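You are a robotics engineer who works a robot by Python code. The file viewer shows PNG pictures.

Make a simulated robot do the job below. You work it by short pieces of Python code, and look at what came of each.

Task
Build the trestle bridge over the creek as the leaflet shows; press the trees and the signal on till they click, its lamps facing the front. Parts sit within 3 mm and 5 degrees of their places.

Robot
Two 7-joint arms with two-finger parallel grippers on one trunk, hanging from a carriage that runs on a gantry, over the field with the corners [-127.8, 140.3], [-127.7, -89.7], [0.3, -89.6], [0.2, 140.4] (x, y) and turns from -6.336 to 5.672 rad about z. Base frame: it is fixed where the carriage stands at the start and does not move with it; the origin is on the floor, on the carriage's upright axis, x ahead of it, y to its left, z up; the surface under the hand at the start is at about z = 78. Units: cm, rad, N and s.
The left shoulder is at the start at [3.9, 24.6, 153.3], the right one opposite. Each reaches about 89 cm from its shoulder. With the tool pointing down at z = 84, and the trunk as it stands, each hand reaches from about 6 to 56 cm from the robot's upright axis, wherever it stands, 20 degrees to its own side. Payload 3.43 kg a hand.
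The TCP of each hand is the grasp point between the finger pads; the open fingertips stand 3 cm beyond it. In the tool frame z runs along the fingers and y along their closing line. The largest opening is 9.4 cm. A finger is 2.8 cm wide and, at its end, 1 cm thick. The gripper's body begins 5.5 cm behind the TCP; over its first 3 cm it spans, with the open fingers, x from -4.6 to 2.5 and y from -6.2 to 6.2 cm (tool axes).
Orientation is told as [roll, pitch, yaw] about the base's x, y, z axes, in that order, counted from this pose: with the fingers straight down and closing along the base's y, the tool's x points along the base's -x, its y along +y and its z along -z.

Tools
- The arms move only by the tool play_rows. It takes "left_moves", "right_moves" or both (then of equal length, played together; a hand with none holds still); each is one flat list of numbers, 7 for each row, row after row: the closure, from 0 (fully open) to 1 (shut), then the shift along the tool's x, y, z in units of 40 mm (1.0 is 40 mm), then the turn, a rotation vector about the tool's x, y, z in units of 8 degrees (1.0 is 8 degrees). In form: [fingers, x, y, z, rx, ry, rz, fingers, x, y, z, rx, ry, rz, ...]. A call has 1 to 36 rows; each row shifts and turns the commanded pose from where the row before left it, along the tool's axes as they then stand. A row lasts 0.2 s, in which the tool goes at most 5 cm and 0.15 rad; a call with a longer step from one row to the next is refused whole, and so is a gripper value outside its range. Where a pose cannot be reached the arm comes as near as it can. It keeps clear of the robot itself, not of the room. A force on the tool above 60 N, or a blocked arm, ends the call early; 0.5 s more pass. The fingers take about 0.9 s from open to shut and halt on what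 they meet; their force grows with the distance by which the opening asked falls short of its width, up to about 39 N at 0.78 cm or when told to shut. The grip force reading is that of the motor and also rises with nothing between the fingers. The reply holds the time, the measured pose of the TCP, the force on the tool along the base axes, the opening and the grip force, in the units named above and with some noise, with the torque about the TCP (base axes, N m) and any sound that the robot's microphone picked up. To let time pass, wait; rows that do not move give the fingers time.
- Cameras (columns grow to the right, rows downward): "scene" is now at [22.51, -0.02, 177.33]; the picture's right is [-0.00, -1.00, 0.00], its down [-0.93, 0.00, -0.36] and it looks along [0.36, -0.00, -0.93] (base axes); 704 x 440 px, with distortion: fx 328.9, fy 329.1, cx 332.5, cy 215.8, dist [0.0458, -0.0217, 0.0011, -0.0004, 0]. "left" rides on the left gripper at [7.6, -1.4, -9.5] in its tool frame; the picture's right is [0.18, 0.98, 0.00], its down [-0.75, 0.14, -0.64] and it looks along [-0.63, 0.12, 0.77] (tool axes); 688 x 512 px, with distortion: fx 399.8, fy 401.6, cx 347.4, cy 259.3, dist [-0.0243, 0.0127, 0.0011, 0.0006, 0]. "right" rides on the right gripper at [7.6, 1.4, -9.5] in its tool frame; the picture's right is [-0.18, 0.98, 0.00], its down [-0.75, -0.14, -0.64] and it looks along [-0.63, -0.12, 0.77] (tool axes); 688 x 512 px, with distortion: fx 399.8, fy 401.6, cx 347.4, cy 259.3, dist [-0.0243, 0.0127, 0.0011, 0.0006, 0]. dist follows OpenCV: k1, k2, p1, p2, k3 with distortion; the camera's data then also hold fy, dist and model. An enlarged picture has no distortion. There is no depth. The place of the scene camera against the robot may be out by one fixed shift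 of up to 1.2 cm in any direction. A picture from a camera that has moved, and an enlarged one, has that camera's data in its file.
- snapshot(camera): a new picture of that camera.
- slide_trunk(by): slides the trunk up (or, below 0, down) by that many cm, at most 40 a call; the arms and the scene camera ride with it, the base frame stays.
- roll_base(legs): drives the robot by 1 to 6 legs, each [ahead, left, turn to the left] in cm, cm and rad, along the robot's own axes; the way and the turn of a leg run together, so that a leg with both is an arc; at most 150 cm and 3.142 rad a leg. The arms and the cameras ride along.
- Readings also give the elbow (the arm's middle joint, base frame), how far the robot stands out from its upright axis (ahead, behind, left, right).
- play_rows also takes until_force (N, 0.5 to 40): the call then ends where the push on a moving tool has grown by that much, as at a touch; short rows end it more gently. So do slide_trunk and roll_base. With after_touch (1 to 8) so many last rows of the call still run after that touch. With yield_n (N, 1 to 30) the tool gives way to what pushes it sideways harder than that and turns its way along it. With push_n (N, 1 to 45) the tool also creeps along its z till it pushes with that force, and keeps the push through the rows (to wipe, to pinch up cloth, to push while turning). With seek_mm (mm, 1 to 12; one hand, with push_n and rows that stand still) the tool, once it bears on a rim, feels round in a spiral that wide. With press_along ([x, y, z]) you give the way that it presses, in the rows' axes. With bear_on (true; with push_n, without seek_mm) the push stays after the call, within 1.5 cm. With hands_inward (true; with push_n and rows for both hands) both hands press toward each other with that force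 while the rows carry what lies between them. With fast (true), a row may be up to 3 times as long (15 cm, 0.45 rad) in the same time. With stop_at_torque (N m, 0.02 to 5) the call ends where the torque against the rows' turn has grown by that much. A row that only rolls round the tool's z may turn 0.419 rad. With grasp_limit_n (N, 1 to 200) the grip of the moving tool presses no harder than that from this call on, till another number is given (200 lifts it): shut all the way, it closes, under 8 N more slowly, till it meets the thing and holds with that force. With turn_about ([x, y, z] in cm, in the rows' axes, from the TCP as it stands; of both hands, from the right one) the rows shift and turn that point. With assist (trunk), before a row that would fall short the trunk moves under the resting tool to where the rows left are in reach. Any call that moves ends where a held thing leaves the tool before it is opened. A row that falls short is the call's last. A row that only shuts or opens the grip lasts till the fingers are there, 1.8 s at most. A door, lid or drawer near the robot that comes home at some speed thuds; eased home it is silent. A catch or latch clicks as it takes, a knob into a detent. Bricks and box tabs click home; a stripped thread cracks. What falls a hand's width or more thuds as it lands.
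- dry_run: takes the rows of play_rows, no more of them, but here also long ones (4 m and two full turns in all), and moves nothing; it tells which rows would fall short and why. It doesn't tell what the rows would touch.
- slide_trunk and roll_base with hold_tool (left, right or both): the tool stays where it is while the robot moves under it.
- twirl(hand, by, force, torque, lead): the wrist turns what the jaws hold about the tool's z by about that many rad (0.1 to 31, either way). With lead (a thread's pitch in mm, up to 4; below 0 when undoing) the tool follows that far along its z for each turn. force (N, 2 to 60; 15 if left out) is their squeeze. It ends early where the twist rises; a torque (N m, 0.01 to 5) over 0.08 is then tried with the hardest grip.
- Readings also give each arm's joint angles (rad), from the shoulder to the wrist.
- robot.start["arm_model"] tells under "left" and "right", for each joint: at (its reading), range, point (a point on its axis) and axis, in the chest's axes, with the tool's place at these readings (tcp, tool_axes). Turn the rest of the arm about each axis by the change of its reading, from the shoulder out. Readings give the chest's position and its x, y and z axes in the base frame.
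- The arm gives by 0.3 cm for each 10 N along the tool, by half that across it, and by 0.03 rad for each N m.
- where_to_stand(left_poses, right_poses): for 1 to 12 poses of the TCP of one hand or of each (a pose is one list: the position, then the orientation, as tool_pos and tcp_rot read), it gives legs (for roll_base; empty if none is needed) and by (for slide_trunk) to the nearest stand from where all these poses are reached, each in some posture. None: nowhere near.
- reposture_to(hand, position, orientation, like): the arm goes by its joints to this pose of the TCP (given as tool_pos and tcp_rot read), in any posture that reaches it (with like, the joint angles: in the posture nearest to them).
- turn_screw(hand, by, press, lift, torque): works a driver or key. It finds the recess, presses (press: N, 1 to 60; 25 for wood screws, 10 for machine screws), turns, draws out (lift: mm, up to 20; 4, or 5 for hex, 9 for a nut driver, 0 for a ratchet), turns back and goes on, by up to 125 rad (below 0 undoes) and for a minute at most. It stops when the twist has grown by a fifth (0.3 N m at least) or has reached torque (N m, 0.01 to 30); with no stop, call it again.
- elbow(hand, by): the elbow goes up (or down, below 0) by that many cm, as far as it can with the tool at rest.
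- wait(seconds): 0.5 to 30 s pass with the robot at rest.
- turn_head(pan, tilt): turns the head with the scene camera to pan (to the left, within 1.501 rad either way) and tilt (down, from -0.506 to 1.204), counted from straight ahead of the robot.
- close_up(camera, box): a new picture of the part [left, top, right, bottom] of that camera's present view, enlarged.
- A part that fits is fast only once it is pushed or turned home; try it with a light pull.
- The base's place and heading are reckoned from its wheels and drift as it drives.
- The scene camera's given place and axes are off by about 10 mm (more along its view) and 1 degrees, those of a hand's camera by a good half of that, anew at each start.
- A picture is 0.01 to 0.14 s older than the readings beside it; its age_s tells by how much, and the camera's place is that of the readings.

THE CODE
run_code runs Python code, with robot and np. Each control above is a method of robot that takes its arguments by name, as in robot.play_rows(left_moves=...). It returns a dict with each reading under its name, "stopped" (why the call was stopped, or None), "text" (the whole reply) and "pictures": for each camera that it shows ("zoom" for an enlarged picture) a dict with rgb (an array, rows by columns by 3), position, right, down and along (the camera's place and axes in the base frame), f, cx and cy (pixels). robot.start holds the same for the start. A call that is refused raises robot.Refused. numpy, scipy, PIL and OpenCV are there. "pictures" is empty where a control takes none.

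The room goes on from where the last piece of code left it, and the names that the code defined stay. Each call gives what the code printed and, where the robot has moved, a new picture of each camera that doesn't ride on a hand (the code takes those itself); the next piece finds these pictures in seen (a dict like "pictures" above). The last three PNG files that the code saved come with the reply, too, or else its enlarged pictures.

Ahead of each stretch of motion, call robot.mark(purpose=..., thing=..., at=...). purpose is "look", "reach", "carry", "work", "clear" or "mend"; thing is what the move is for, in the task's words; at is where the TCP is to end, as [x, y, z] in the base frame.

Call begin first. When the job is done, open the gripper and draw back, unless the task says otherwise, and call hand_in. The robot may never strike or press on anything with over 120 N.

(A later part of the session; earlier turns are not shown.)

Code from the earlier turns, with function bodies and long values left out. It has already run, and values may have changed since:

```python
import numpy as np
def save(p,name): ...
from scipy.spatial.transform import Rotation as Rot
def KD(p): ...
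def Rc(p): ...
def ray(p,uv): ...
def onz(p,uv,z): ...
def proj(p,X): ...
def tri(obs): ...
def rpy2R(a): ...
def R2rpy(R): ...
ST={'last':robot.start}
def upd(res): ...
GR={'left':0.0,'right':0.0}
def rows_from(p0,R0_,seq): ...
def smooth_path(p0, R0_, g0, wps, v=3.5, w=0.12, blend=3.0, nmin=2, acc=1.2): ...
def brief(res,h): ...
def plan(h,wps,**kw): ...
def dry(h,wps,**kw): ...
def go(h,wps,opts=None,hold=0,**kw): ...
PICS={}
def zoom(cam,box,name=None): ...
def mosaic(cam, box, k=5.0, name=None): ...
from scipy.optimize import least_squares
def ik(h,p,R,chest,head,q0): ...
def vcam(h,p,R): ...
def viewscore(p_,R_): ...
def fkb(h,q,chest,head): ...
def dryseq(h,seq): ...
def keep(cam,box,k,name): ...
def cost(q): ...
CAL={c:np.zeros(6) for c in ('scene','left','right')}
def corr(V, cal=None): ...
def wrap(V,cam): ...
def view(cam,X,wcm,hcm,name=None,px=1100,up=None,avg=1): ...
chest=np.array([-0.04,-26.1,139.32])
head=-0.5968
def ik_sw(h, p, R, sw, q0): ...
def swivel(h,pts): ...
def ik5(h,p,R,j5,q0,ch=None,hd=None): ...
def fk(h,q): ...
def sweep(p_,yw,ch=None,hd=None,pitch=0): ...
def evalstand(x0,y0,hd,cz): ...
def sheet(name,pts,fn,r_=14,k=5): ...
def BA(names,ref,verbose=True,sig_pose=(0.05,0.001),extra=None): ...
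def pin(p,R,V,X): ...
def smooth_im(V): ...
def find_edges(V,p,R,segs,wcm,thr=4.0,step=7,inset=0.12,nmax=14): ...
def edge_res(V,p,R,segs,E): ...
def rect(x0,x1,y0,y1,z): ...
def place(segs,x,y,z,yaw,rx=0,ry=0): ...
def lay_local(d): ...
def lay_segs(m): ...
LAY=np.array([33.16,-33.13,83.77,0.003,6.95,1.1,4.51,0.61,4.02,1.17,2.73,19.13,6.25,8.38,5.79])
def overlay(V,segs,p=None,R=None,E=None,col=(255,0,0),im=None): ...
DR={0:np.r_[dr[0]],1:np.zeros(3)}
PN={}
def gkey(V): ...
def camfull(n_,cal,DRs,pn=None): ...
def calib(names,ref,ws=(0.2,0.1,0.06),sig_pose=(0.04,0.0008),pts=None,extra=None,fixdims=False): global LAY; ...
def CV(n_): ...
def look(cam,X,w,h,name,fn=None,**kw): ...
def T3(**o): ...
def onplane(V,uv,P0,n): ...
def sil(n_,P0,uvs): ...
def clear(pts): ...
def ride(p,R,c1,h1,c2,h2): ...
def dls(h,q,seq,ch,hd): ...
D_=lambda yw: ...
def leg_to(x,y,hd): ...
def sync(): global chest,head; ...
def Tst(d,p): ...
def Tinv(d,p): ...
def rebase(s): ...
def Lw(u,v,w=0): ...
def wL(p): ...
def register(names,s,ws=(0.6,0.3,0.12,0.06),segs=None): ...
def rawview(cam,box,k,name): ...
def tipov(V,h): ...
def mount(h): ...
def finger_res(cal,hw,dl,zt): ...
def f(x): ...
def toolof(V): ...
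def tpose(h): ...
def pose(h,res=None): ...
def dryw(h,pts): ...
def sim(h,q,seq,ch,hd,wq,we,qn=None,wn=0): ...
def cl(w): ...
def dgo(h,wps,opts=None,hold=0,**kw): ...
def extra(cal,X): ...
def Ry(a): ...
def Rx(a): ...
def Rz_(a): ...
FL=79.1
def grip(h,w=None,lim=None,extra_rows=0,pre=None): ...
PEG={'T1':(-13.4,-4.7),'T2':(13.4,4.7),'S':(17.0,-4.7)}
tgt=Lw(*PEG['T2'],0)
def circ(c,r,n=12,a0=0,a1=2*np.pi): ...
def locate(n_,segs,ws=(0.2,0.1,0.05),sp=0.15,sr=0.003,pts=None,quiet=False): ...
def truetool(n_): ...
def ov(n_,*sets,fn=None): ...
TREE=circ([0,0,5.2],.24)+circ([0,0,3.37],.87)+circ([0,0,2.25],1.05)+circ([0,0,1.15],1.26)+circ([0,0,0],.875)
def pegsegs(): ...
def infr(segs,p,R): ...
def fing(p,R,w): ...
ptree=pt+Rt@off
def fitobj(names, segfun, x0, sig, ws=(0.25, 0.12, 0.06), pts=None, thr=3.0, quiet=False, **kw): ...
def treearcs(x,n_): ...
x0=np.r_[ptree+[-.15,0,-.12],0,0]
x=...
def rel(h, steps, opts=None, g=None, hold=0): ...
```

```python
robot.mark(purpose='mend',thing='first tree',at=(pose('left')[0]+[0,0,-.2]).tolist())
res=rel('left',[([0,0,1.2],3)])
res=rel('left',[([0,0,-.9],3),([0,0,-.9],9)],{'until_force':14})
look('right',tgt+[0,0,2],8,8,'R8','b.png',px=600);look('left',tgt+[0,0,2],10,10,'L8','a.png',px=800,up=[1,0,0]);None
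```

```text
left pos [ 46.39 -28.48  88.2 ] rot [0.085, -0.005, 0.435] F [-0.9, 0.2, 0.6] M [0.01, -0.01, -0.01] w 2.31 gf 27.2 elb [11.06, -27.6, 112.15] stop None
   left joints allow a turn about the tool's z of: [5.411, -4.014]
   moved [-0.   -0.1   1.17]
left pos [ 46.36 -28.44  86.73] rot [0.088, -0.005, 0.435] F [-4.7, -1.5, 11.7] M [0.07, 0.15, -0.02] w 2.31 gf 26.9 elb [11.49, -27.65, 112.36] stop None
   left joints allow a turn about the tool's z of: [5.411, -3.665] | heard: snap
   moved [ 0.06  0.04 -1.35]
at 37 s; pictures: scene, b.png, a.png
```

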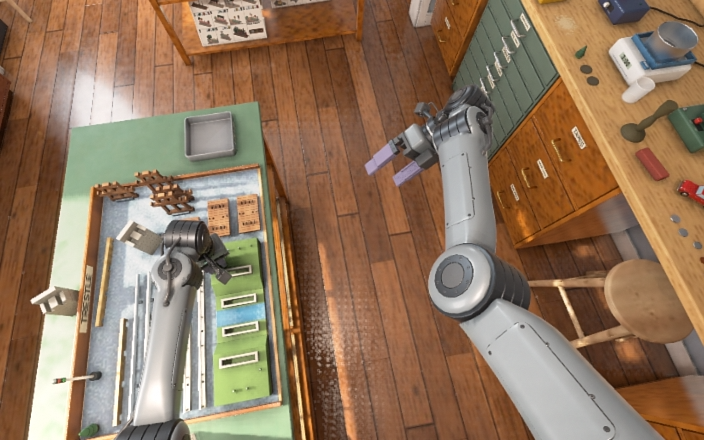

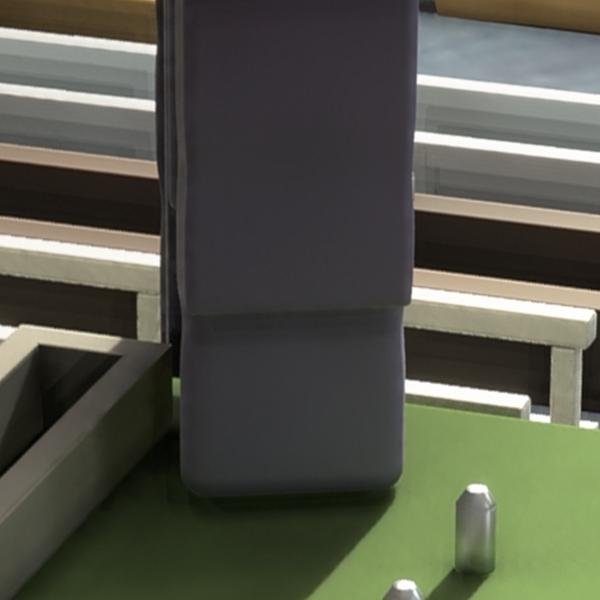

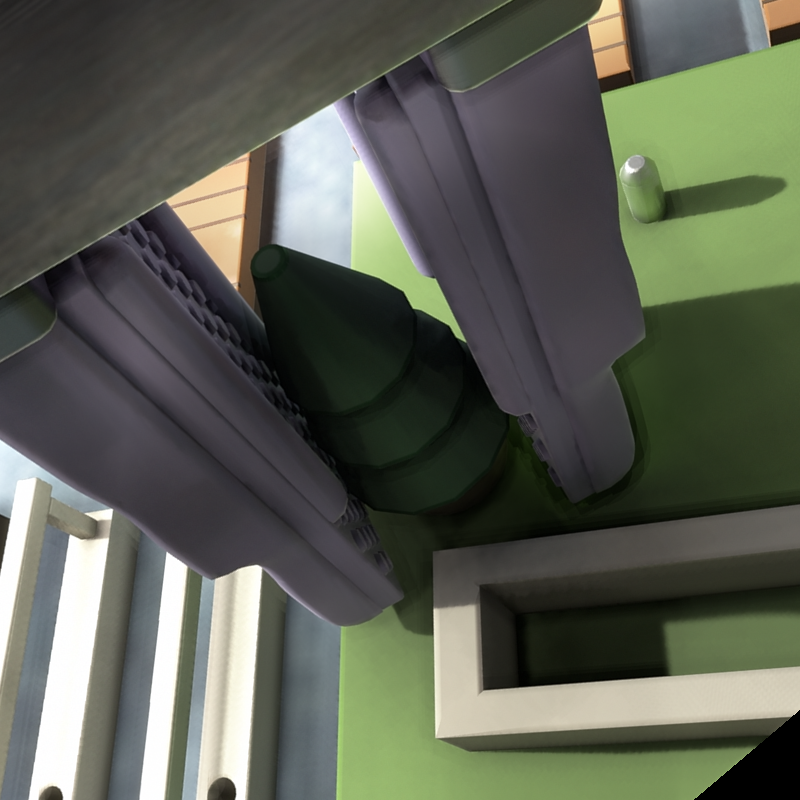

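```python
def relq(h,d,n=1,hold=3,g=None):
    p,R=pose(h);g=GR[h] if g is None else g;seq=[(p+np.array(d)*(i+1)/n,R,g) for i in range(n)];seq+=[seq[-1]]*hold
    res=upd(robot.play_rows(**{h+'_moves':rows_from(p,R,seq)}));GR[h]=g
    snd=[x for x in res['text'].split('\n') if 'heard' in x]
    print(np.round(d,3).tolist(),'F',res[h+'_contact_force'],'M',res[h+'_moment'],'z',res[h+'_tool_pos'][2],snd);return np.array(res[h+'_contact_force']),' '.join(snd)
robot.mark(purpose='work',thing='first tree',at=(pose('left')[0]+[0,0,.05]).tolist())
F,snd=relq('left',[-.05,-.015,.22],2)
for i in range(5):
    if 'pop' in snd or F[2]<-1.0:break
    F,snd=relq('left',[F[0]*.008,F[1]*.008,float(np.clip((F[2]+1.5)/45,.03,.12))])
```

```text
[-0.05, -0.015, 0.22] F [-1.8, -1.0, 6.9] M [0.05, 0.06, 0.03] z 86.72 []
[-0.014, -0.008, 0.12] F [1.6, -1.1, 1.7] M [0.09, 0.01, -0.02] z 86.72 []
[0.013, -0.009, 0.071] F [2.9, -0.6, 2.6] M [0.05, 0.01, 0.02] z 86.72 []
[0.023, -0.005, 0.091] F [3.6, -0.1, -3.3] M [0.1, -0.01, -0.01] z 86.72 []
at 41 s; pictures: scene
```

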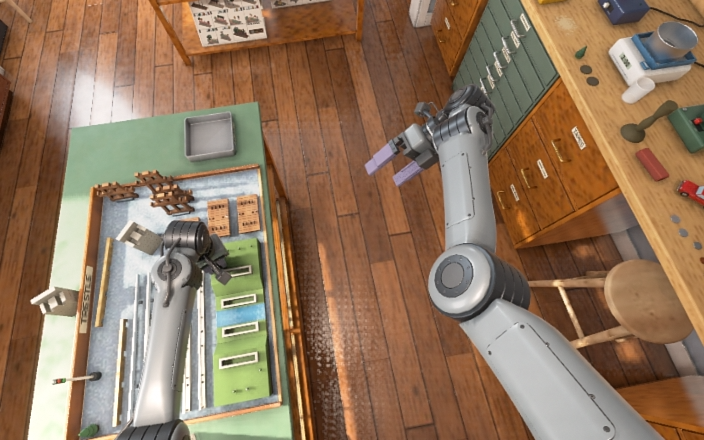

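```python
def release(h,w,lift,pre=(0,0,0),nopen=4,**kw):
    p,R=pose(h);c=cl(w);q=p+np.array(pre);seq=[(q,R,c)]*nopen+smooth_path(q,R,c,[(q+np.array(l_),R,c) for l_ in lift],**kw)
    res=upd(robot.play_rows(**{h+'_moves':rows_from(p,R,seq)}));GR[h]=c;brief(res,h);return res
robot.mark(purpose='clear',thing='first tree',at=(pose('left')[0]+[0,0,7]).tolist())
res=release('left',3.3,[[0,0,7]],pre=[0.03,0,-.07],v=2.5,acc=.7);print(res['left_joint angles'])
look('right',tgt+[0,0,2.5],8,8,'R9','b.png',px=600)
ov('R9',infr(TREE,tgt,np.eye(3)),fn='b.png')
look('right',[14.1,2.6,82],10,10,'R9t','a.png',px=600);look('scene',[14.1,2.6,82],10,10,'S9t','c.png',px=600);None
```

```text
left pos [ 46.47 -28.48  93.98] rot [0.088, -0.006, 0.432] F [0.2, -0.2, 0.3] M [-0.01, 0.0, -0.01] w 3.33 gf 0.2 elb [10.76, -28.27, 111.94] stop None
   left joints allow a turn about the tool's z of: [4.363, -3.491]
[0.007, 0.063, 0.143, 1.669, -0.138, -1.719, 0.586]
at 45 s; pictures: scene, b.png, a.png, c.png
```

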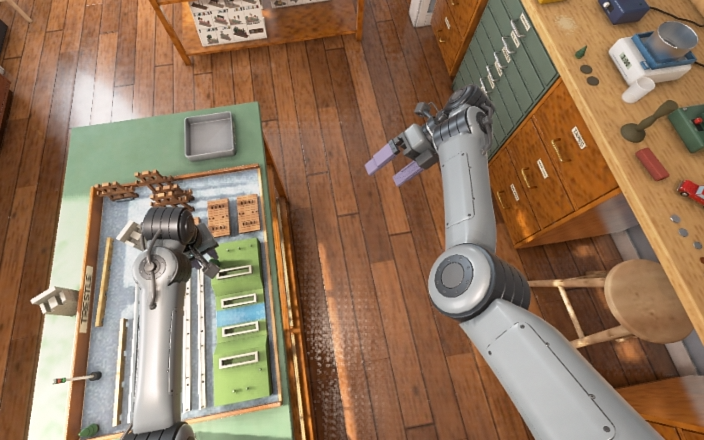

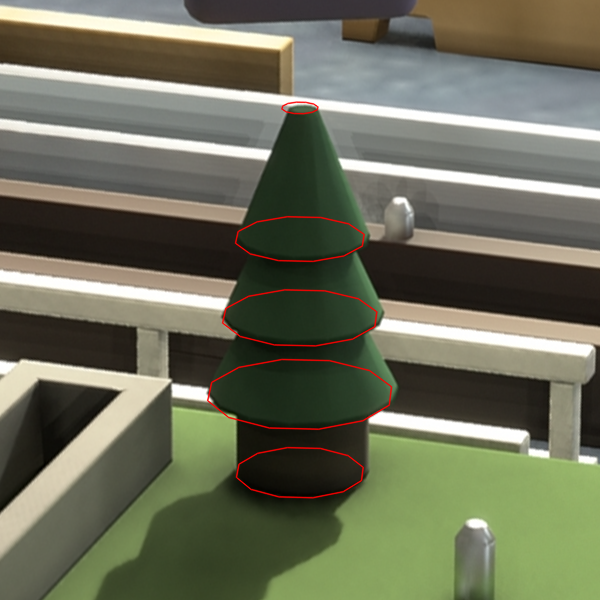

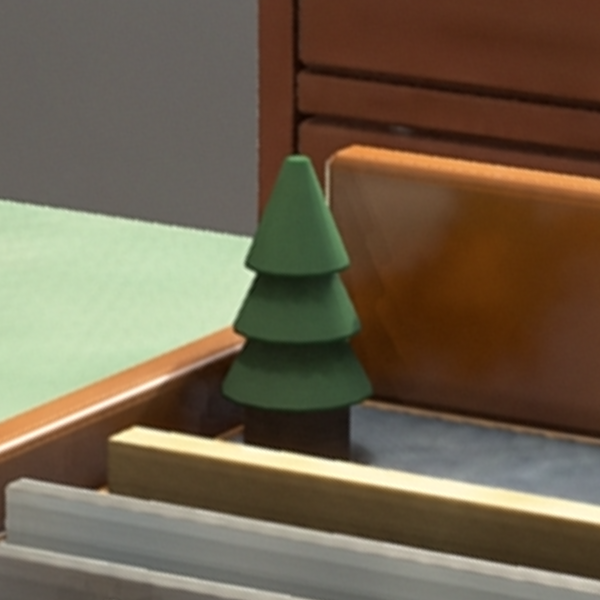

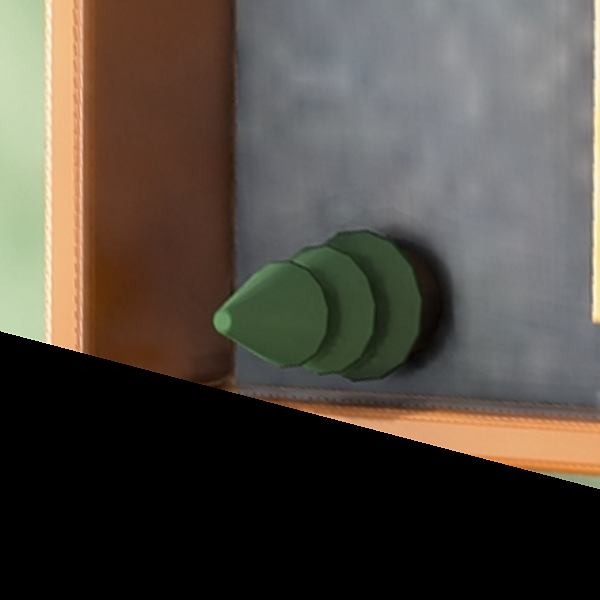

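```python
t2,e=T3(R9t=(296,158),S9t=(222,320),M0=(266,1300));print(t2,e)
print('near wall inner foot',onz(CV('S9t'),[(300,392),(550,404)],FL),'back wall foot',onz(CV('S9t'),[(235,100),(235,200)],FL))
Rg2=Rx(np.radians(5))@D_(0.0)
def sweep2(p_,R_,j5s=(-1.2,-.9,-.6,-.3,0,.3,.6,.9,1.2),q0=None):
    o={}
    for j5 in j5s:
        q,e,pts=ik5('left',p_,R_,j5,q0 if q0 is not None else [0,.05,1.0,1.7,j5,-1.5,-j5-.5])
        if e<.05:print('  j5',j5,q,'elb',pts[3],'clear %.1f'%clear(pts));o[j5]=q
    return o
for zz in (92,82.7):print(zz);sweep2([14.6,2.4,zz],Rg2)
print('T1');sweep2([19.9,-37.8,88.5],Rx(0.087)@D_(0),q0=[-.6,.2,-.3,2,0,-1.4,.5])
for wp in ([([30,-2,97],Rg2),([14.6,2.4,92],Rg2),([14.6,2.4,82.7],Rg2)],[([34,6,100],Rg2),([20,6,98],Rg2),([14.6,2.4,92],Rg2),([14.6,2.4,82.7],Rg2)]):dryw('left',wp)
```

```text
[14.06  2.5  84.4 ] 0.14
near wall inner foot [[12.24  4.52 79.1 ]
 [12.31 -0.57 79.1 ]] back wall foot [[17.24  5.89 79.1 ]
 [15.51  5.89 79.1 ]]
92
  j5 -1.2 [-0.01 -0.1   1.7   1.75 -1.2  -1.55 -0.34] elb [  6.41 -30.31 111.77] clear -0.5
  j5 -0.9 [-0.01 -0.15  1.67  1.79 -0.9  -1.55 -0.6 ] elb [  6.25 -32.07 111.83] clear -0.5
  j5 -0.6 [-0.02 -0.19  1.61  1.82 -0.6  -1.54 -0.85] elb [  5.96 -33.34 111.93] clear 0.6
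  j5 -0.3 [-0.03 -0.21  1.54  1.84 -0.3  -1.54 -1.08] elb [  5.65 -34.09 112.02] clear 2.1
  j5 0 [-0.04 -0.22  1.47  1.85  0.   -1.54 -1.31] elb [  5.38 -34.3  112.06] clear 3.7
  j5 0.3 [-0.06 -0.21  1.4   1.84  0.3  -1.54 -1.54] elb [  5.25 -33.99 112.03] clear 5.1
  j5 0.6 [-0.06 -0.19  1.34  1.82  0.6  -1.54 -1.78] elb [  5.34 -33.18 111.95] clear 6.0
  j5 0.9 [-0.06 -0.15  1.28  1.79  0.9  -1.55 -2.02] elb [  5.72 -31.93 111.84] clear 6.3
  j5 1.2 [-0.05 -0.1   1.25  1.75  1.2  -1.55 -2.29] elb [  6.44 -30.32 111.77] clear 6.3
82.7
  j5 -0.9 [-0.53  0.12  1.01  1.46 -0.9  -1.    0.08] elb [ -6.78 -21.18 116.11] clear -3.7
  j5 -0.6 [-0.26 -0.09  1.32  1.51 -0.6  -1.22 -0.56] elb [ -0.72 -28.91 112.73] clear -1.9
  j5 -0.3 [-0.14 -0.15  1.41  1.54 -0.3  -1.27 -0.95] elb [  2.69 -31.56 112.09] clear -0.2
  j5 0 [-0.04 -0.18  1.47  1.55  0.   -1.29 -1.3 ] elb [  5.71 -32.87 111.9 ] clear 2.0
  j5 0.3 [ 0.06 -0.17  1.52  1.54  0.3  -1.27 -1.66] elb [  8.98 -33.27 111.95] clear 4.5
  j5 0.6 [ 0.19 -0.14  1.62  1.51  0.6  -1.22 -2.05] elb [ 13.29 -32.71 112.4 ] clear 5.8
  j5 0.9 [ 0.49  0.02  1.95  1.46  0.9  -1.   -2.69] elb [ 22.6  -29.12 115.44] clear 5.8
T1
  j5 -1.2 [-0.37  0.47 -0.43  1.99 -1.2  -1.38  1.93] elb [  1.31 -14.71 116.07] clear 5.7
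  j5 -0.9 [-0.47  0.44 -0.38  2.02 -0.9  -1.41  1.59] elb [ -1.84 -15.16 116.63] clear 5.7
  j5 -0.6 [-0.52  0.43 -0.39  2.04 -0.6  -1.42  1.3 ] elb [ -3.57 -15.15 117.23] clear 5.8
  j5 -0.3 [-0.56  0.43 -0.42  2.06 -0.3  -1.43  1.04] elb [ -4.62 -15.17 117.64] clear 5.9
  j5 0 [-0.57  0.42 -0.47  2.06  0.   -1.43  0.78] elb [ -5.17 -15.38 117.77] clear 6.1
  j5 0.3 [-0.57  0.41 -0.53  2.06  0.3  -1.43  0.53] elb [ -5.37 -15.92 117.58] clear 6.2
  j5 0.6 [-0.55  0.38 -0.59  2.04  0.6  -1.42  0.26] elb [ -5.34 -16.92 117.08] clear 6.4
  j5 0.9 [-0.53  0.34 -0.63  2.02  0.9  -1.41 -0.03] elb [ -5.27 -18.6  116.33] clear 7.1
  j5 1.2 [-0.51  0.24 -0.62  1.99  1.2  -1.38 -0.37] elb [ -5.65 -21.69 115.46] clear 8.9
every row is in reach
every row is in reach
at 45 s; pictures: scene
```

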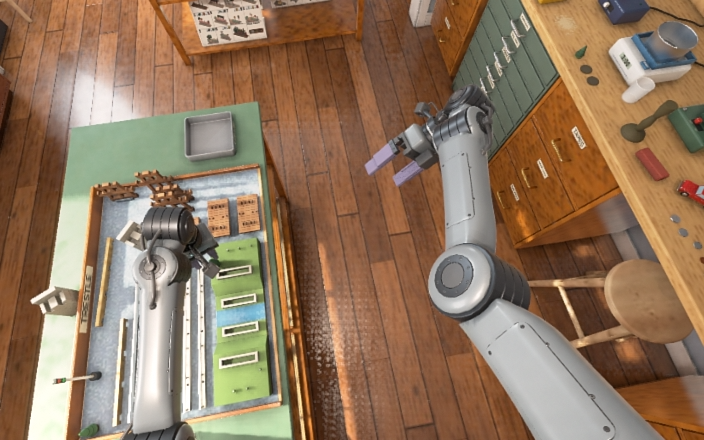

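```python
Rg2=Ry(np.radians(10))@Rx(np.radians(3))@D_(0.0);gp=np.array([14.06,2.5,80.25]);pg=gp-Rg2@[0,0,2.52];print(pg)
ph=pg+[0.3,-0.2,15.5]
o=sweep2(ph,Rg2,(-.3,0,.3,.6,.9));sweep2(pg,Rg2,(-.6,-.3,0,.3,.6,.9))
q0=np.array(ST['last']['left_joint angles'])
def jpath(h,q0,q1,n=11):
    for t in np.linspace(0,1,n):
        p,R,pts=fkb(h,q0+(q1-q0)*t,chest,head);print('  ',p,'tip',p+R@[0,0,3],'clear %.1f'%clear(pts))
jpath('left',q0,o[.6])
```

```text
[14.5   2.37 82.73]
  j5 -0.3 [-0.14 -0.14  1.38  1.96 -0.3  -1.82 -0.93] elb [  3.   -31.13 112.04] clear 6.5
  j5 0 [-0.23 -0.12  1.25  1.97  0.   -1.82 -1.09] elb [  0.43 -30.17 112.45] clear 7.2
  j5 0.3 [-0.31 -0.08  1.12  1.96  0.3  -1.82 -1.25] elb [ -1.78 -28.57 113.02] clear 7.7
  j5 0.6 [-0.39 -0.02  1.    1.95  0.6  -1.84 -1.41] elb [ -3.61 -26.34 113.76] clear 7.8
  j5 0.9 [-0.46  0.07  0.88  1.92  0.9  -1.88 -1.56] elb [ -5.08 -23.45 114.79] clear 7.4
  j5 -0.6 [-0.32  0.01  1.16  1.46 -0.6  -1.36 -0.41] elb [ -1.54 -25.53 113.24] clear -0.4
  j5 -0.3 [-0.27 -0.05  1.18  1.49 -0.3  -1.39 -0.72] elb [ -0.3  -27.61 112.7 ] clear 1.2
  j5 0 [-0.22 -0.08  1.18  1.5   0.   -1.39 -1.02] elb [  1.05 -28.87 112.35] clear 2.9
  j5 0.3 [-0.17 -0.09  1.18  1.49  0.3  -1.39 -1.32] elb [  2.79 -29.55 112.06] clear 4.8
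  j5 0.6 [-0.09 -0.08  1.2   1.46  0.6  -1.36 -1.63] elb [  5.24 -29.8  111.82] clear 6.9
  j5 0.9 [ 0.03 -0.07  1.29  1.41  0.9  -1.27 -2.01] elb [  9.36 -29.73 111.83] clear 9.1
   [ 46.49 -28.4   94.03] tip [ 46.4  -28.16  91.04] clear 17.1
   [ 44.65 -24.87  93.69] tip [ 44.48 -24.67  90.7 ] clear 16.5
   [ 42.45 -21.33  93.43] tip [ 42.2  -21.17  90.44] clear 15.9
   [ 39.89 -17.84  93.29] tip [ 39.58 -17.72  90.31] clear 15.3
   [ 37.   -14.44  93.3 ] tip [ 36.64 -14.35  90.32] clear 14.8
   [ 33.82 -11.16  93.5 ] tip [ 33.41 -11.1   90.53] clear 14.3
   [30.37 -8.05 93.92] tip [29.92 -8.   90.95] clear 13.8
   [26.69 -5.14 94.59] tip [26.22 -5.09 91.62] clear 13.1
   [22.84 -2.45 95.52] tip [22.35 -2.38 92.56] clear 11.4
   [18.86 -0.01 96.73] tip [18.35  0.09 93.77] clear 9.6
   [14.8   2.17 98.23] tip [14.28  2.33 95.28] clear 7.8
at 45 s; pictures: none, as the robot has not moved
```

```python
def repo(h,p,R,q):
    res=upd(robot.reposture_to(hand=h,position=[float(x) for x in p],orientation=[float(x) for x in R2rpy(R)],like=[float(x) for x in q]));brief(res,h);arm(h);return res
def arm(h='left'):
    q=ST['last'][h+'_joint angles'];print('   q',q,'card clearance %.1f'%clear(fkb(h,np.array(q),chest,head)[2]),'tool',pose(h)[0],'chest z',ST['last']['chest position'][2])
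robot.mark(purpose='reach',thing='second tree',at=pg.tolist())
res=repo('left',ph,Rg2,o[.6])
look('left',[14.5,2.5,82],14,14,'L10','a.png',px=900,up=[1,0,0])
look('right',[10,0,100],44,44,'R10','b.png',px=900)
dryw('left',[(pg,Rg2),(pg+[0,0,8],Rg2)])
```

```text
left pos [14.65  2.21 98.25] rot [0.048, 0.171, -0.002] F [0.1, 0.2, -0.4] M [0.04, 0.01, 0.0] w 3.33 gf 0.0 elb [-2.97, -26.86, 113.64] stop None
   q [-0.374, -0.024, 1.018, 1.946, 0.562, -1.845, -1.396] card clearance 7.8 tool [14.74  2.23 98.33] chest z 145.82
every row is in reach
at 48 s; pictures: scene, a.png, b.png
```

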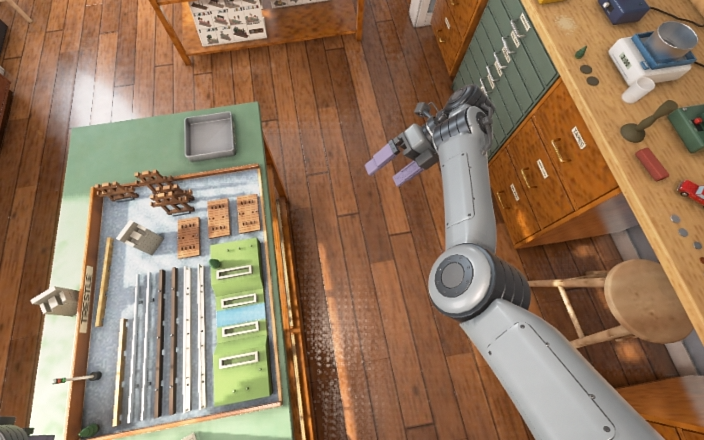

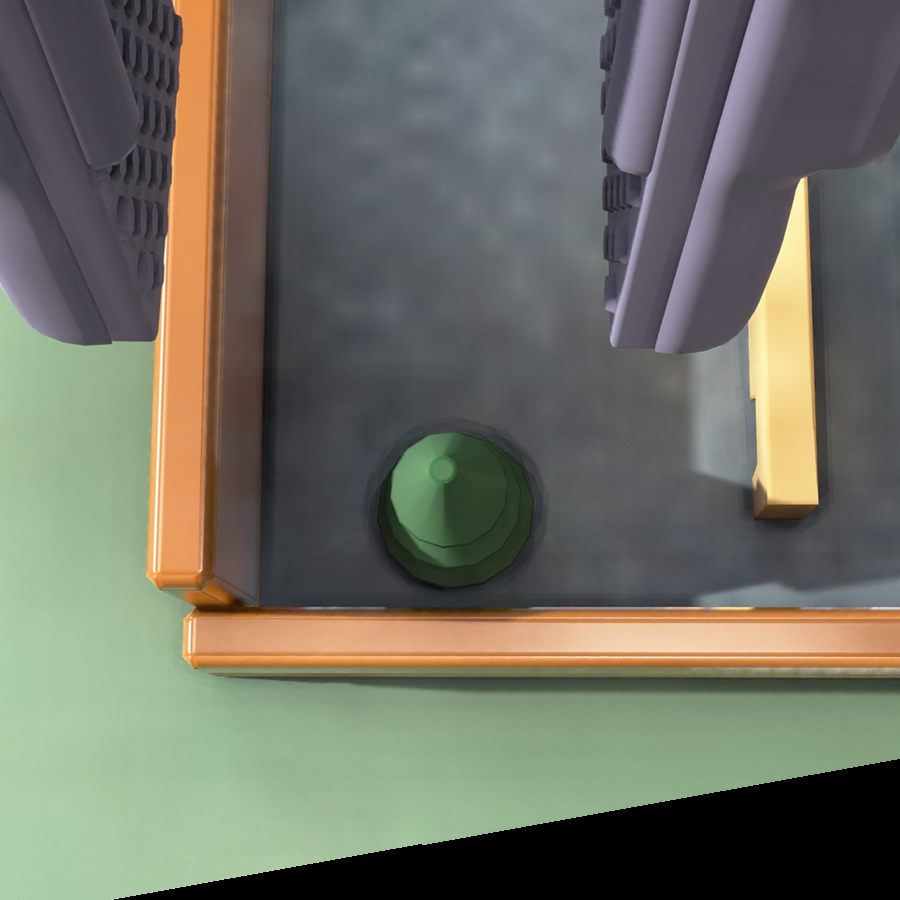

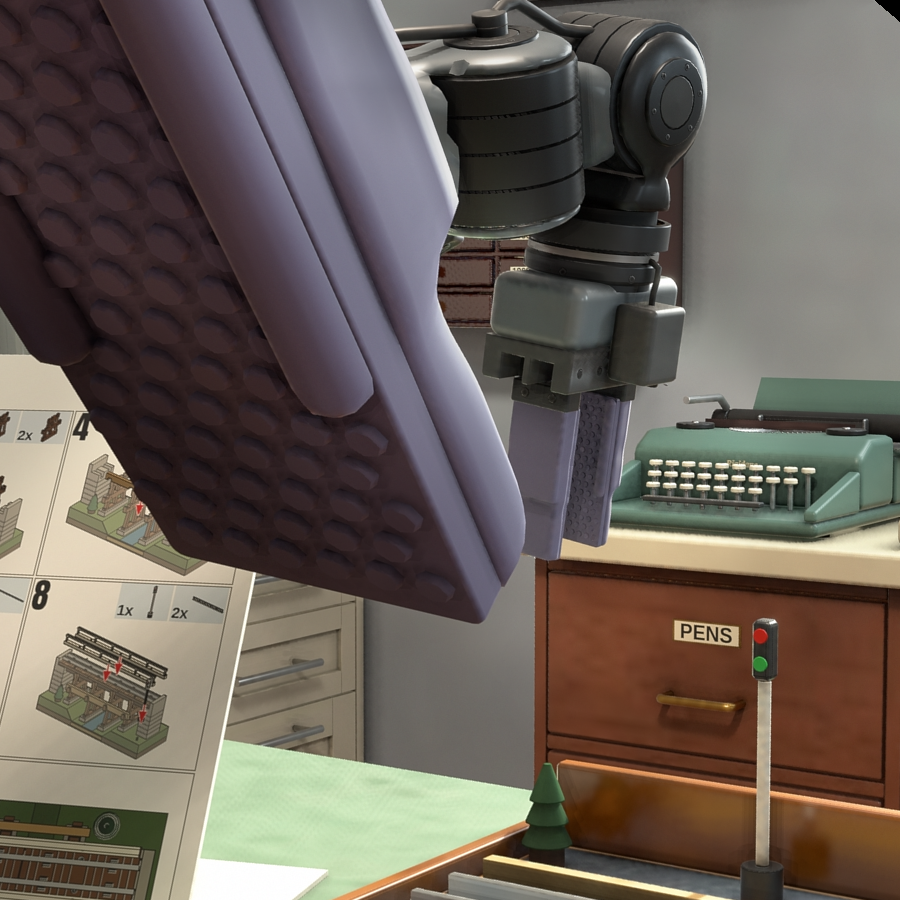

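```python
t2,e=T3(R9t=(296,158),L10=(443,469));print(t2,e)
gp=np.array([t2[0]+.3,t2[1]-.03,80.22]);pg=gp-Rg2@[0,0,2.5];print(pg)
res=dgo('left',[(pg+[0.1,0,3.2],Rg2,cl(3.15))],v=2.5,acc=.7,hold=1);arm()
look('left',[14.2,2.5,81],10,10,'L11','a.png',px=900,up=[1,0,0])
look('right',[14.2,2.5,84],12,12,'R11','b.png',px=700)
pt,Rt=truetool('L11');ov('L11',infr(TREE,[t2[0],t2[1],FL],np.eye(3)),fing(pt-[0.1,0,3.2],Rt,3.15),fn='a.png');ov('R11',infr(TREE,[t2[0],t2[1],FL],np.eye(3)),fing(pt,Rt,3.15),fn='b.png');None
```

```text
[13.9   2.56 84.38] 0.13
[14.64  2.4  82.68]
left pos [14.83  2.29 85.85] rot [0.055, 0.174, 0.001] F [-0.9, 0.2, 0.5] M [0.03, 0.0, 0.0] w 3.15 gf 0.1 elb [2.52, -29.86, 112.06] stop None
   left joints allow a turn about the tool's z of: [4.538, -6.283]
   q [-0.178, -0.089, 1.133, 1.585, 0.499, -1.466, -1.47] card clearance 6.5 tool [14.71  2.23 85.78] chest z 145.82
at 50 s; pictures: scene, a.png, b.png
```

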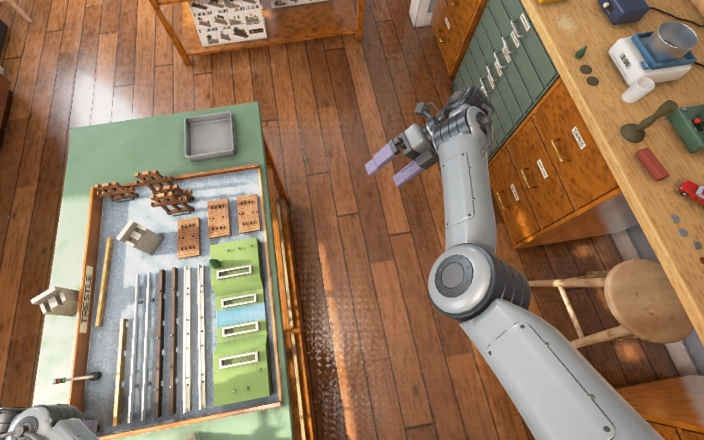

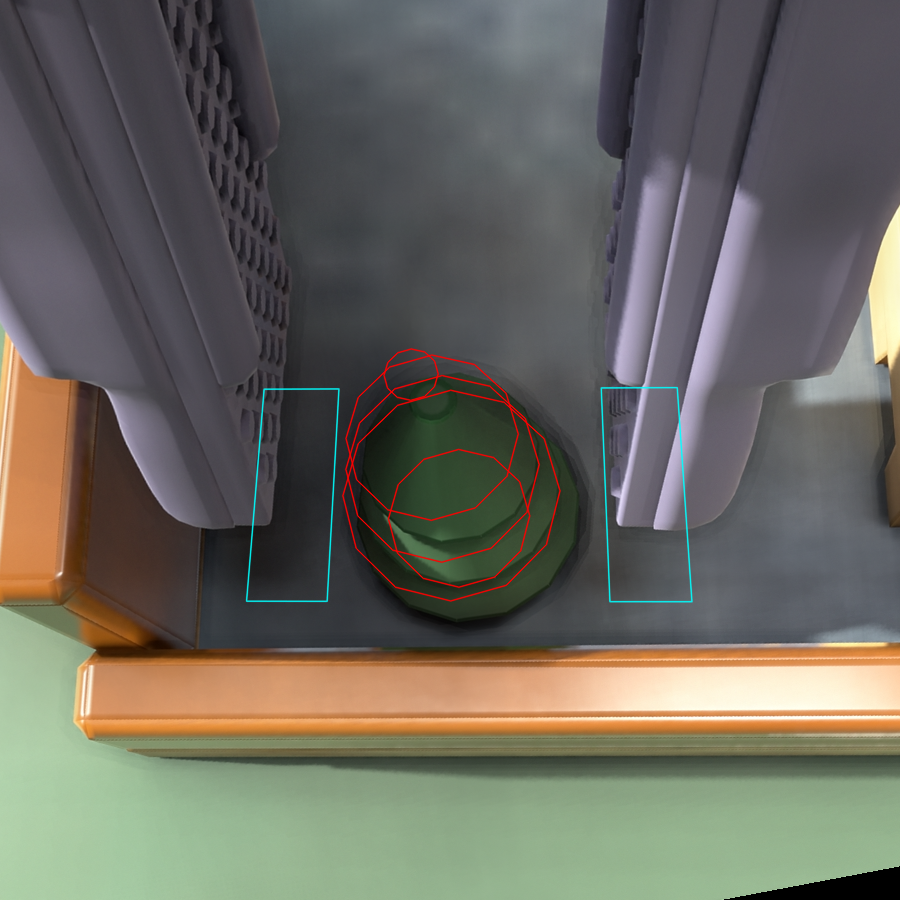

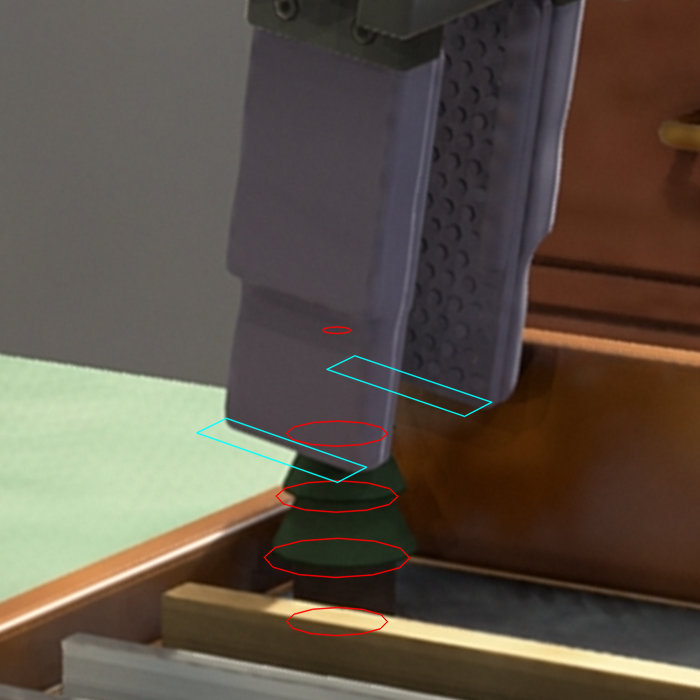

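```python
res=rel('left',[([-.1,0,-2.4],4),([0,0,-.78],3)],{'until_force':4},hold=1)
if not res['stopped']:res=grip('left',lim=30,extra_rows=1)
arm()
look('left',[14.2,2.5,81],10,10,'L12','a.png',px=900,up=[1,0,0])
look('right',[14.2,2.5,82],10,10,'R12','b.png',px=600);None
```

```text
left pos [14.67  2.43 82.63] rot [0.055, 0.172, 0.001] F [-0.4, -0.1, 0.6] M [-0.06, -0.03, 0.0] w 3.15 gf 0.1 elb [4.06, -29.83, 111.9] stop None
   left joints allow a turn about the tool's z of: [4.538, -6.283]
   moved [-0.06  0.16 -3.04]
left pos [14.69  2.41 82.63] rot [0.057, 0.172, 0.001] F [0.2, 0.5, -0.5] M [0.0, -0.02, 0.05] w 2.43 gf 26.3 elb [4.13, -29.64, 111.83] stop None
   left joints allow a turn about the tool's z of: [4.538, -6.283]
   q [-0.127, -0.086, 1.183, 1.473, 0.454, -1.367, -1.47] card clearance 6.1 tool [14.67  2.36 82.75] chest z 145.82
at 53 s; pictures: scene, a.png, b.png
```

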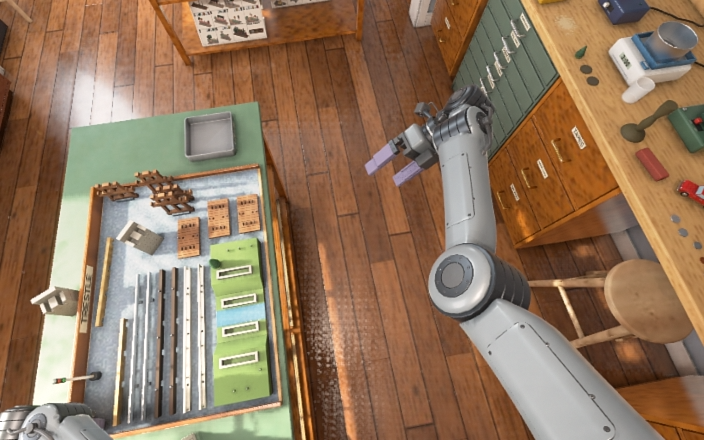

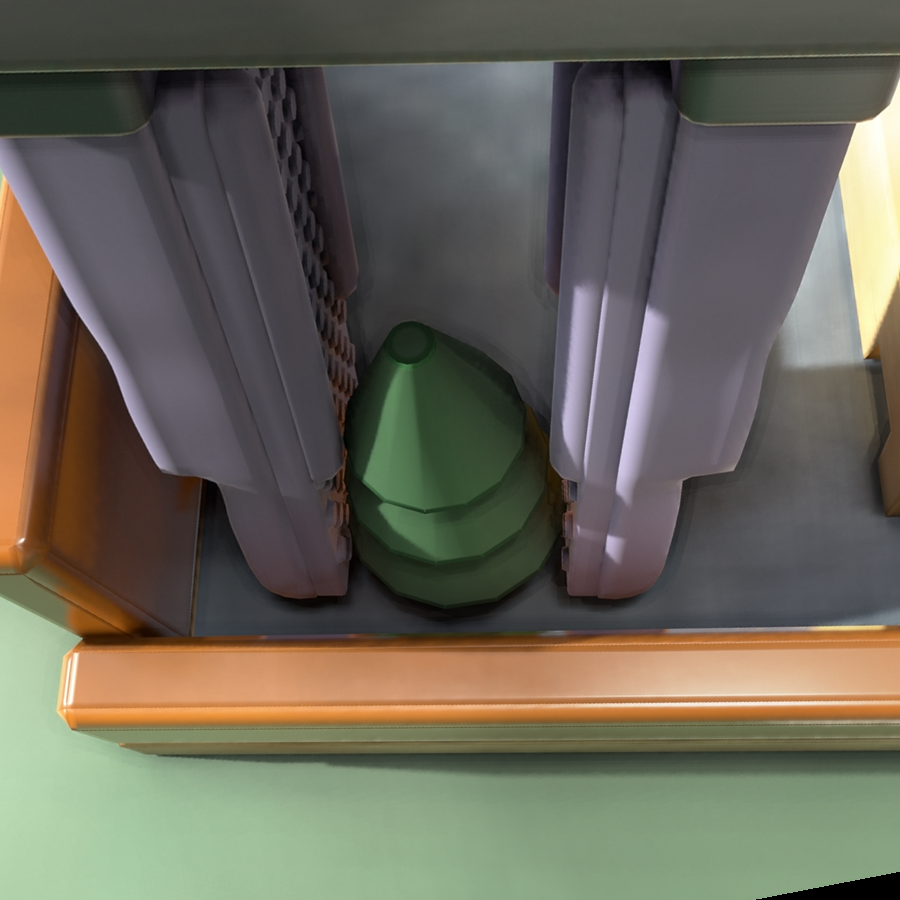

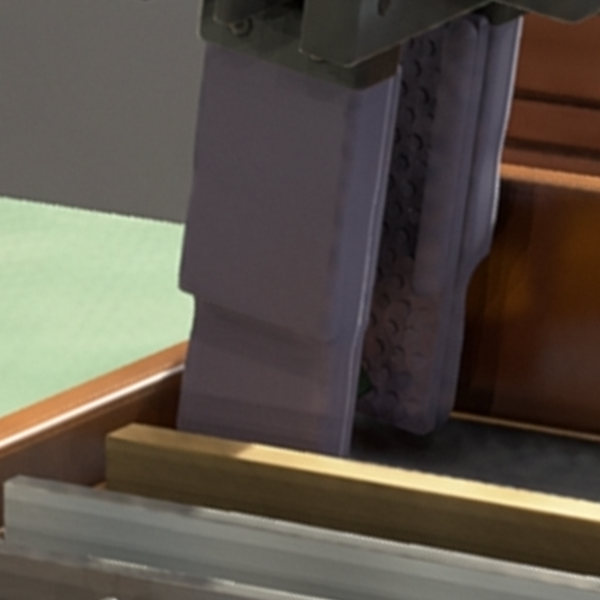

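```python
def treefit(n_,x0,tip,sig=(.3,.3,.03,.015,.015)):
    return fitobj([n_],treearcs,x0,sig,ws=(0.15,0.07),pts={n_:[(lambda x:place([[0,0,5.2]],x[0],x[1],x[2],0,x[3],x[4])[0],tip)]},thr=1.5)
def treearcs(x,n_):
    p,_=camfull(n_,CAL,DR);a=np.arctan2(p[1]-x[1],p[0]-x[0])
    s=circ([0,0,5.18],.22,8)
    for zz,r_,h in ((3.37,.855,1.3),(2.25,1.04,1.1),(1.15,1.24,.9)):s+=circ([0,0,zz],r_,6,a-h,a+h)
    return place(s,x[0],x[1],x[2],0,x[3],x[4])
x=treefit('L12',[13.85,2.45,FL-.05,0,0],(410,343));print(x[:3],np.degrees(x[3:]));ov('L12',treearcs(x,'L12'),fn='a.png')
p0,R0h=truetool('L12');off=R0h.T@(x[:3]-p0);print(off)
tgt=Lw(*PEG['T1'],0);Rp=Rz_(0.45)@R0h;ph=tgt+[0,0,1.6]-Rp@off;print(ph)
for wp in ([(p0+[.3,-.2,6.5],R0h),([20,-10,92],Rz_(.15)@R0h),([27,-25,92],Rz_(.3)@R0h),(ph+[0,0,2.5],Rp),(ph-[0,0,1.8],Rp),(ph+[0,0,6],Rp)],[(p0+[.3,-.2,6.5],R0h),(ph+[0,0,2.5],Rp),(ph-[0,0,1.8],Rp)]):dryw('left',wp)
o=sweep2(ph,Rp,(-.6,-.3,0,.3,.6,.9),q0=[-.6,.2,-.3,2,0,-1.4,.5])
```

```text
fit {'L12': (74, 0.61)} sd [0.009, 0.011, 0.028, 0.003, 0.003]
[13.84  2.5  79.07] [-0.11  0.77]
[ 0.18 -0.07  3.76]
[ 20.61 -37.39  88.8 ]
every row is in reach
every row is in reach
  j5 -0.6 [-0.6  -0.1   0.07  2.01 -0.6  -1.58  1.1 ] elb [ -9.5  -30.63 116.17] clear 15.5
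  j5 -0.3 [-0.62 -0.05 -0.01  2.02 -0.3  -1.58  0.89] elb [ -9.99 -29.26 116.46] clear 14.3
  j5 0 [-0.63 -0.01 -0.1   2.03  0.   -1.57  0.69] elb [ -9.97 -28.01 116.51] clear 13.4
  j5 0.3 [-0.61  0.03 -0.19  2.02  0.3  -1.58  0.49] elb [ -9.42 -26.91 116.3 ] clear 12.5
  j5 0.6 [-0.58  0.07 -0.28  2.01  0.6  -1.58  0.29] elb [ -8.36 -25.96 115.84] clear 11.8
  j5 0.9 [-0.53  0.11 -0.36  1.98  0.9  -1.6   0.08] elb [ -6.79 -25.12 115.2 ] clear 11.2
at 53 s; pictures: scene, a.png
```

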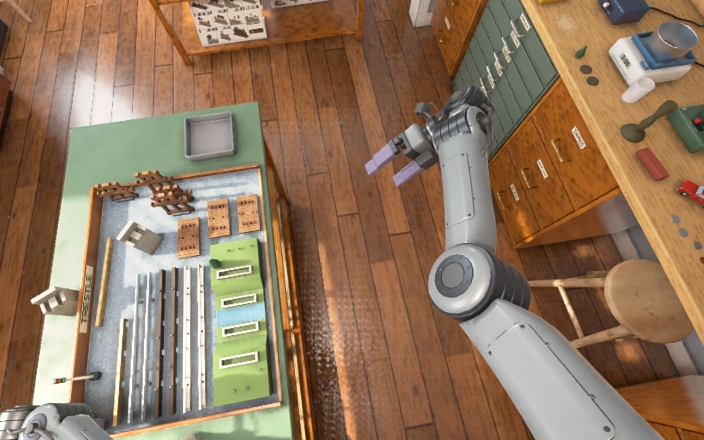

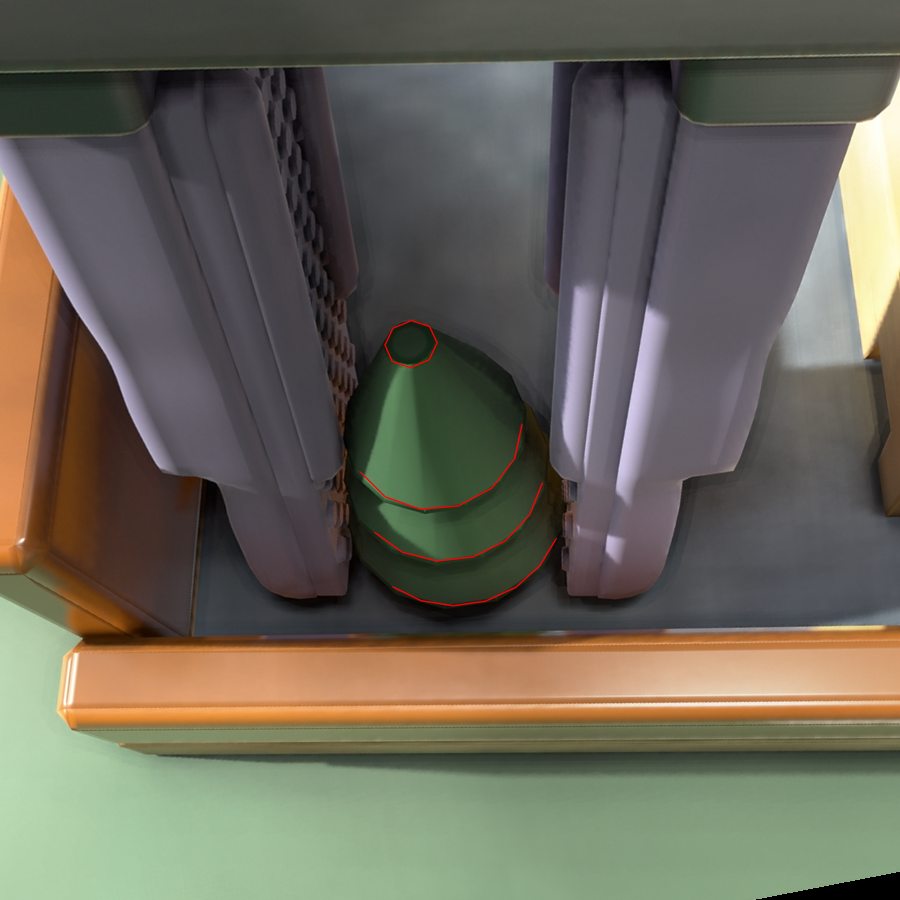

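```python
robot.mark(purpose='carry',thing='second tree',at=(tgt-Rp@off).tolist())
res=dgo('left',[(p0+[.4,-.3,7.5],R0h,1),([21,-9,92],Rz_(.15)@R0h,1),([24,-25,92],Rz_(.3)@R0h,1),(ph+[0,0,2.8],Rp,1),(ph,Rp,1)],hold=2,blend=4);arm()
look('left',tgt+[1,0,2],12,12,'L13','a.png',px=1000,up=[1,0,0])
look('right',tgt+[0,0,3],10,10,'R13','b.png',px=700)
locate('L13',lay_segs(LAY));pt,Rt=truetool('L13');ptree=pt+Rt@off;print(ptree-tgt)
ov('L13',infr(TREE,ptree,Rt@R0h.T),lay_segs(LAY),pegsegs(),fn='a.png');ov('R13',infr(TREE,ptree,Rt@R0h.T),fing(pt,Rt,2.43),pegsegs(),fn='b.png');None
```

```text
left pos [ 20.57 -37.39  88.64] rot [0.057, 0.173, 0.453] F [0.3, -1.1, 0.0] M [0.0, -0.04, -0.02] w 2.43 gf 26.7 elb [-7.18, -25.2, 115.54] stop None
   left joints allow a turn about the tool's z of: [4.363, -3.142]
   q [-0.536, 0.108, -0.351, 1.983, 0.873, -1.6, 0.099] card clearance 11.3 tool [ 20.54 -37.43  88.86] chest z 145.84
locate L13 shift [ 0.08  0.08 -0.11] rot [-0.    0.06 -0.01] 59 in1 0.81
[-0.02  0.05  1.55]
at 57 s; pictures: scene, a.png, b.png
```

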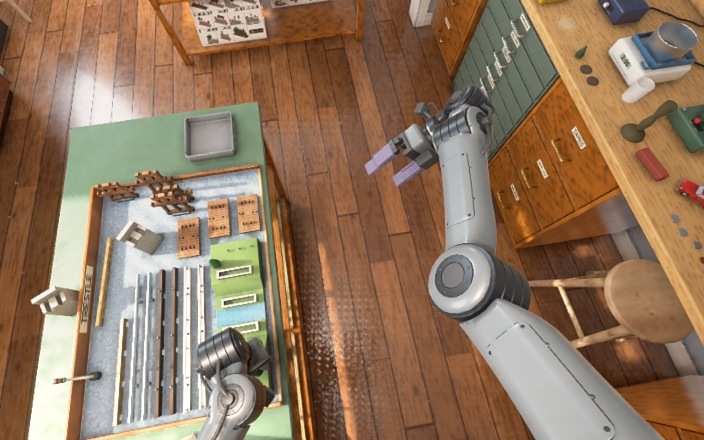

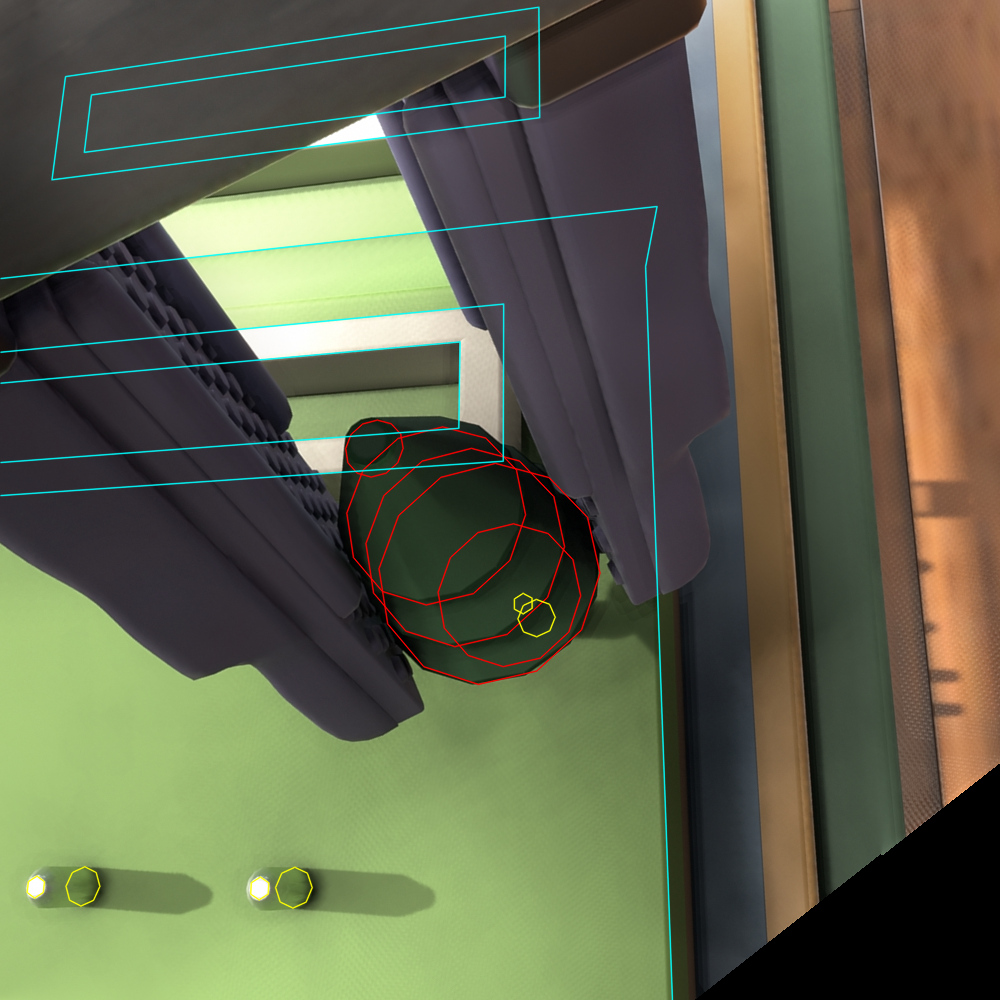

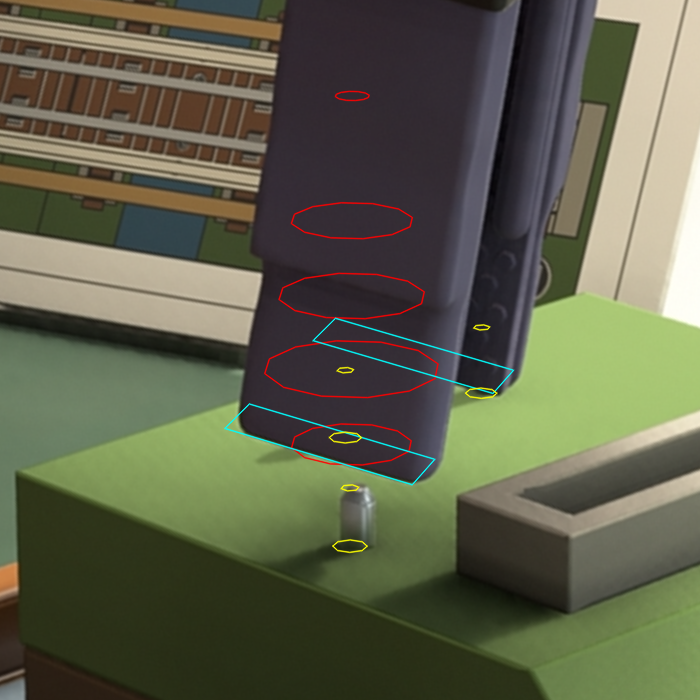

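```python
PN[gkey(PICS['R3'])]=np.zeros(6);locate('R3',lay_segs(LAY),sp=.06,sr=.001)
robot.mark(purpose='work',thing='second tree',at=(pose('left')[0]+[0,0,-1.6]).tolist())
res=rel('left',[([0,-.05,-.45],2),([0,0,-1.6],10)],{'until_force':14})
look('right',tgt+[0,0,2],8,8,'R14','b.png',px=600);None
```

```text
locate R3 shift [-0.07 -0.    0.01] rot [-0.04 -0.02  0.01] 459 in1 0.97
left pos [ 20.59 -37.33  86.93] rot [0.057, 0.176, 0.452] F [-1.0, -0.2, 10.7] M [-0.06, 0.05, 0.0] w 2.43 gf 26.8 elb [-7.26, -27.79, 115.11] stop None
   left joints allow a turn about the tool's z of: [4.887, -3.491] | heard: snap
   moved [ 0.15  0.   -1.62]
at 60 s; pictures: scene, b.png
```

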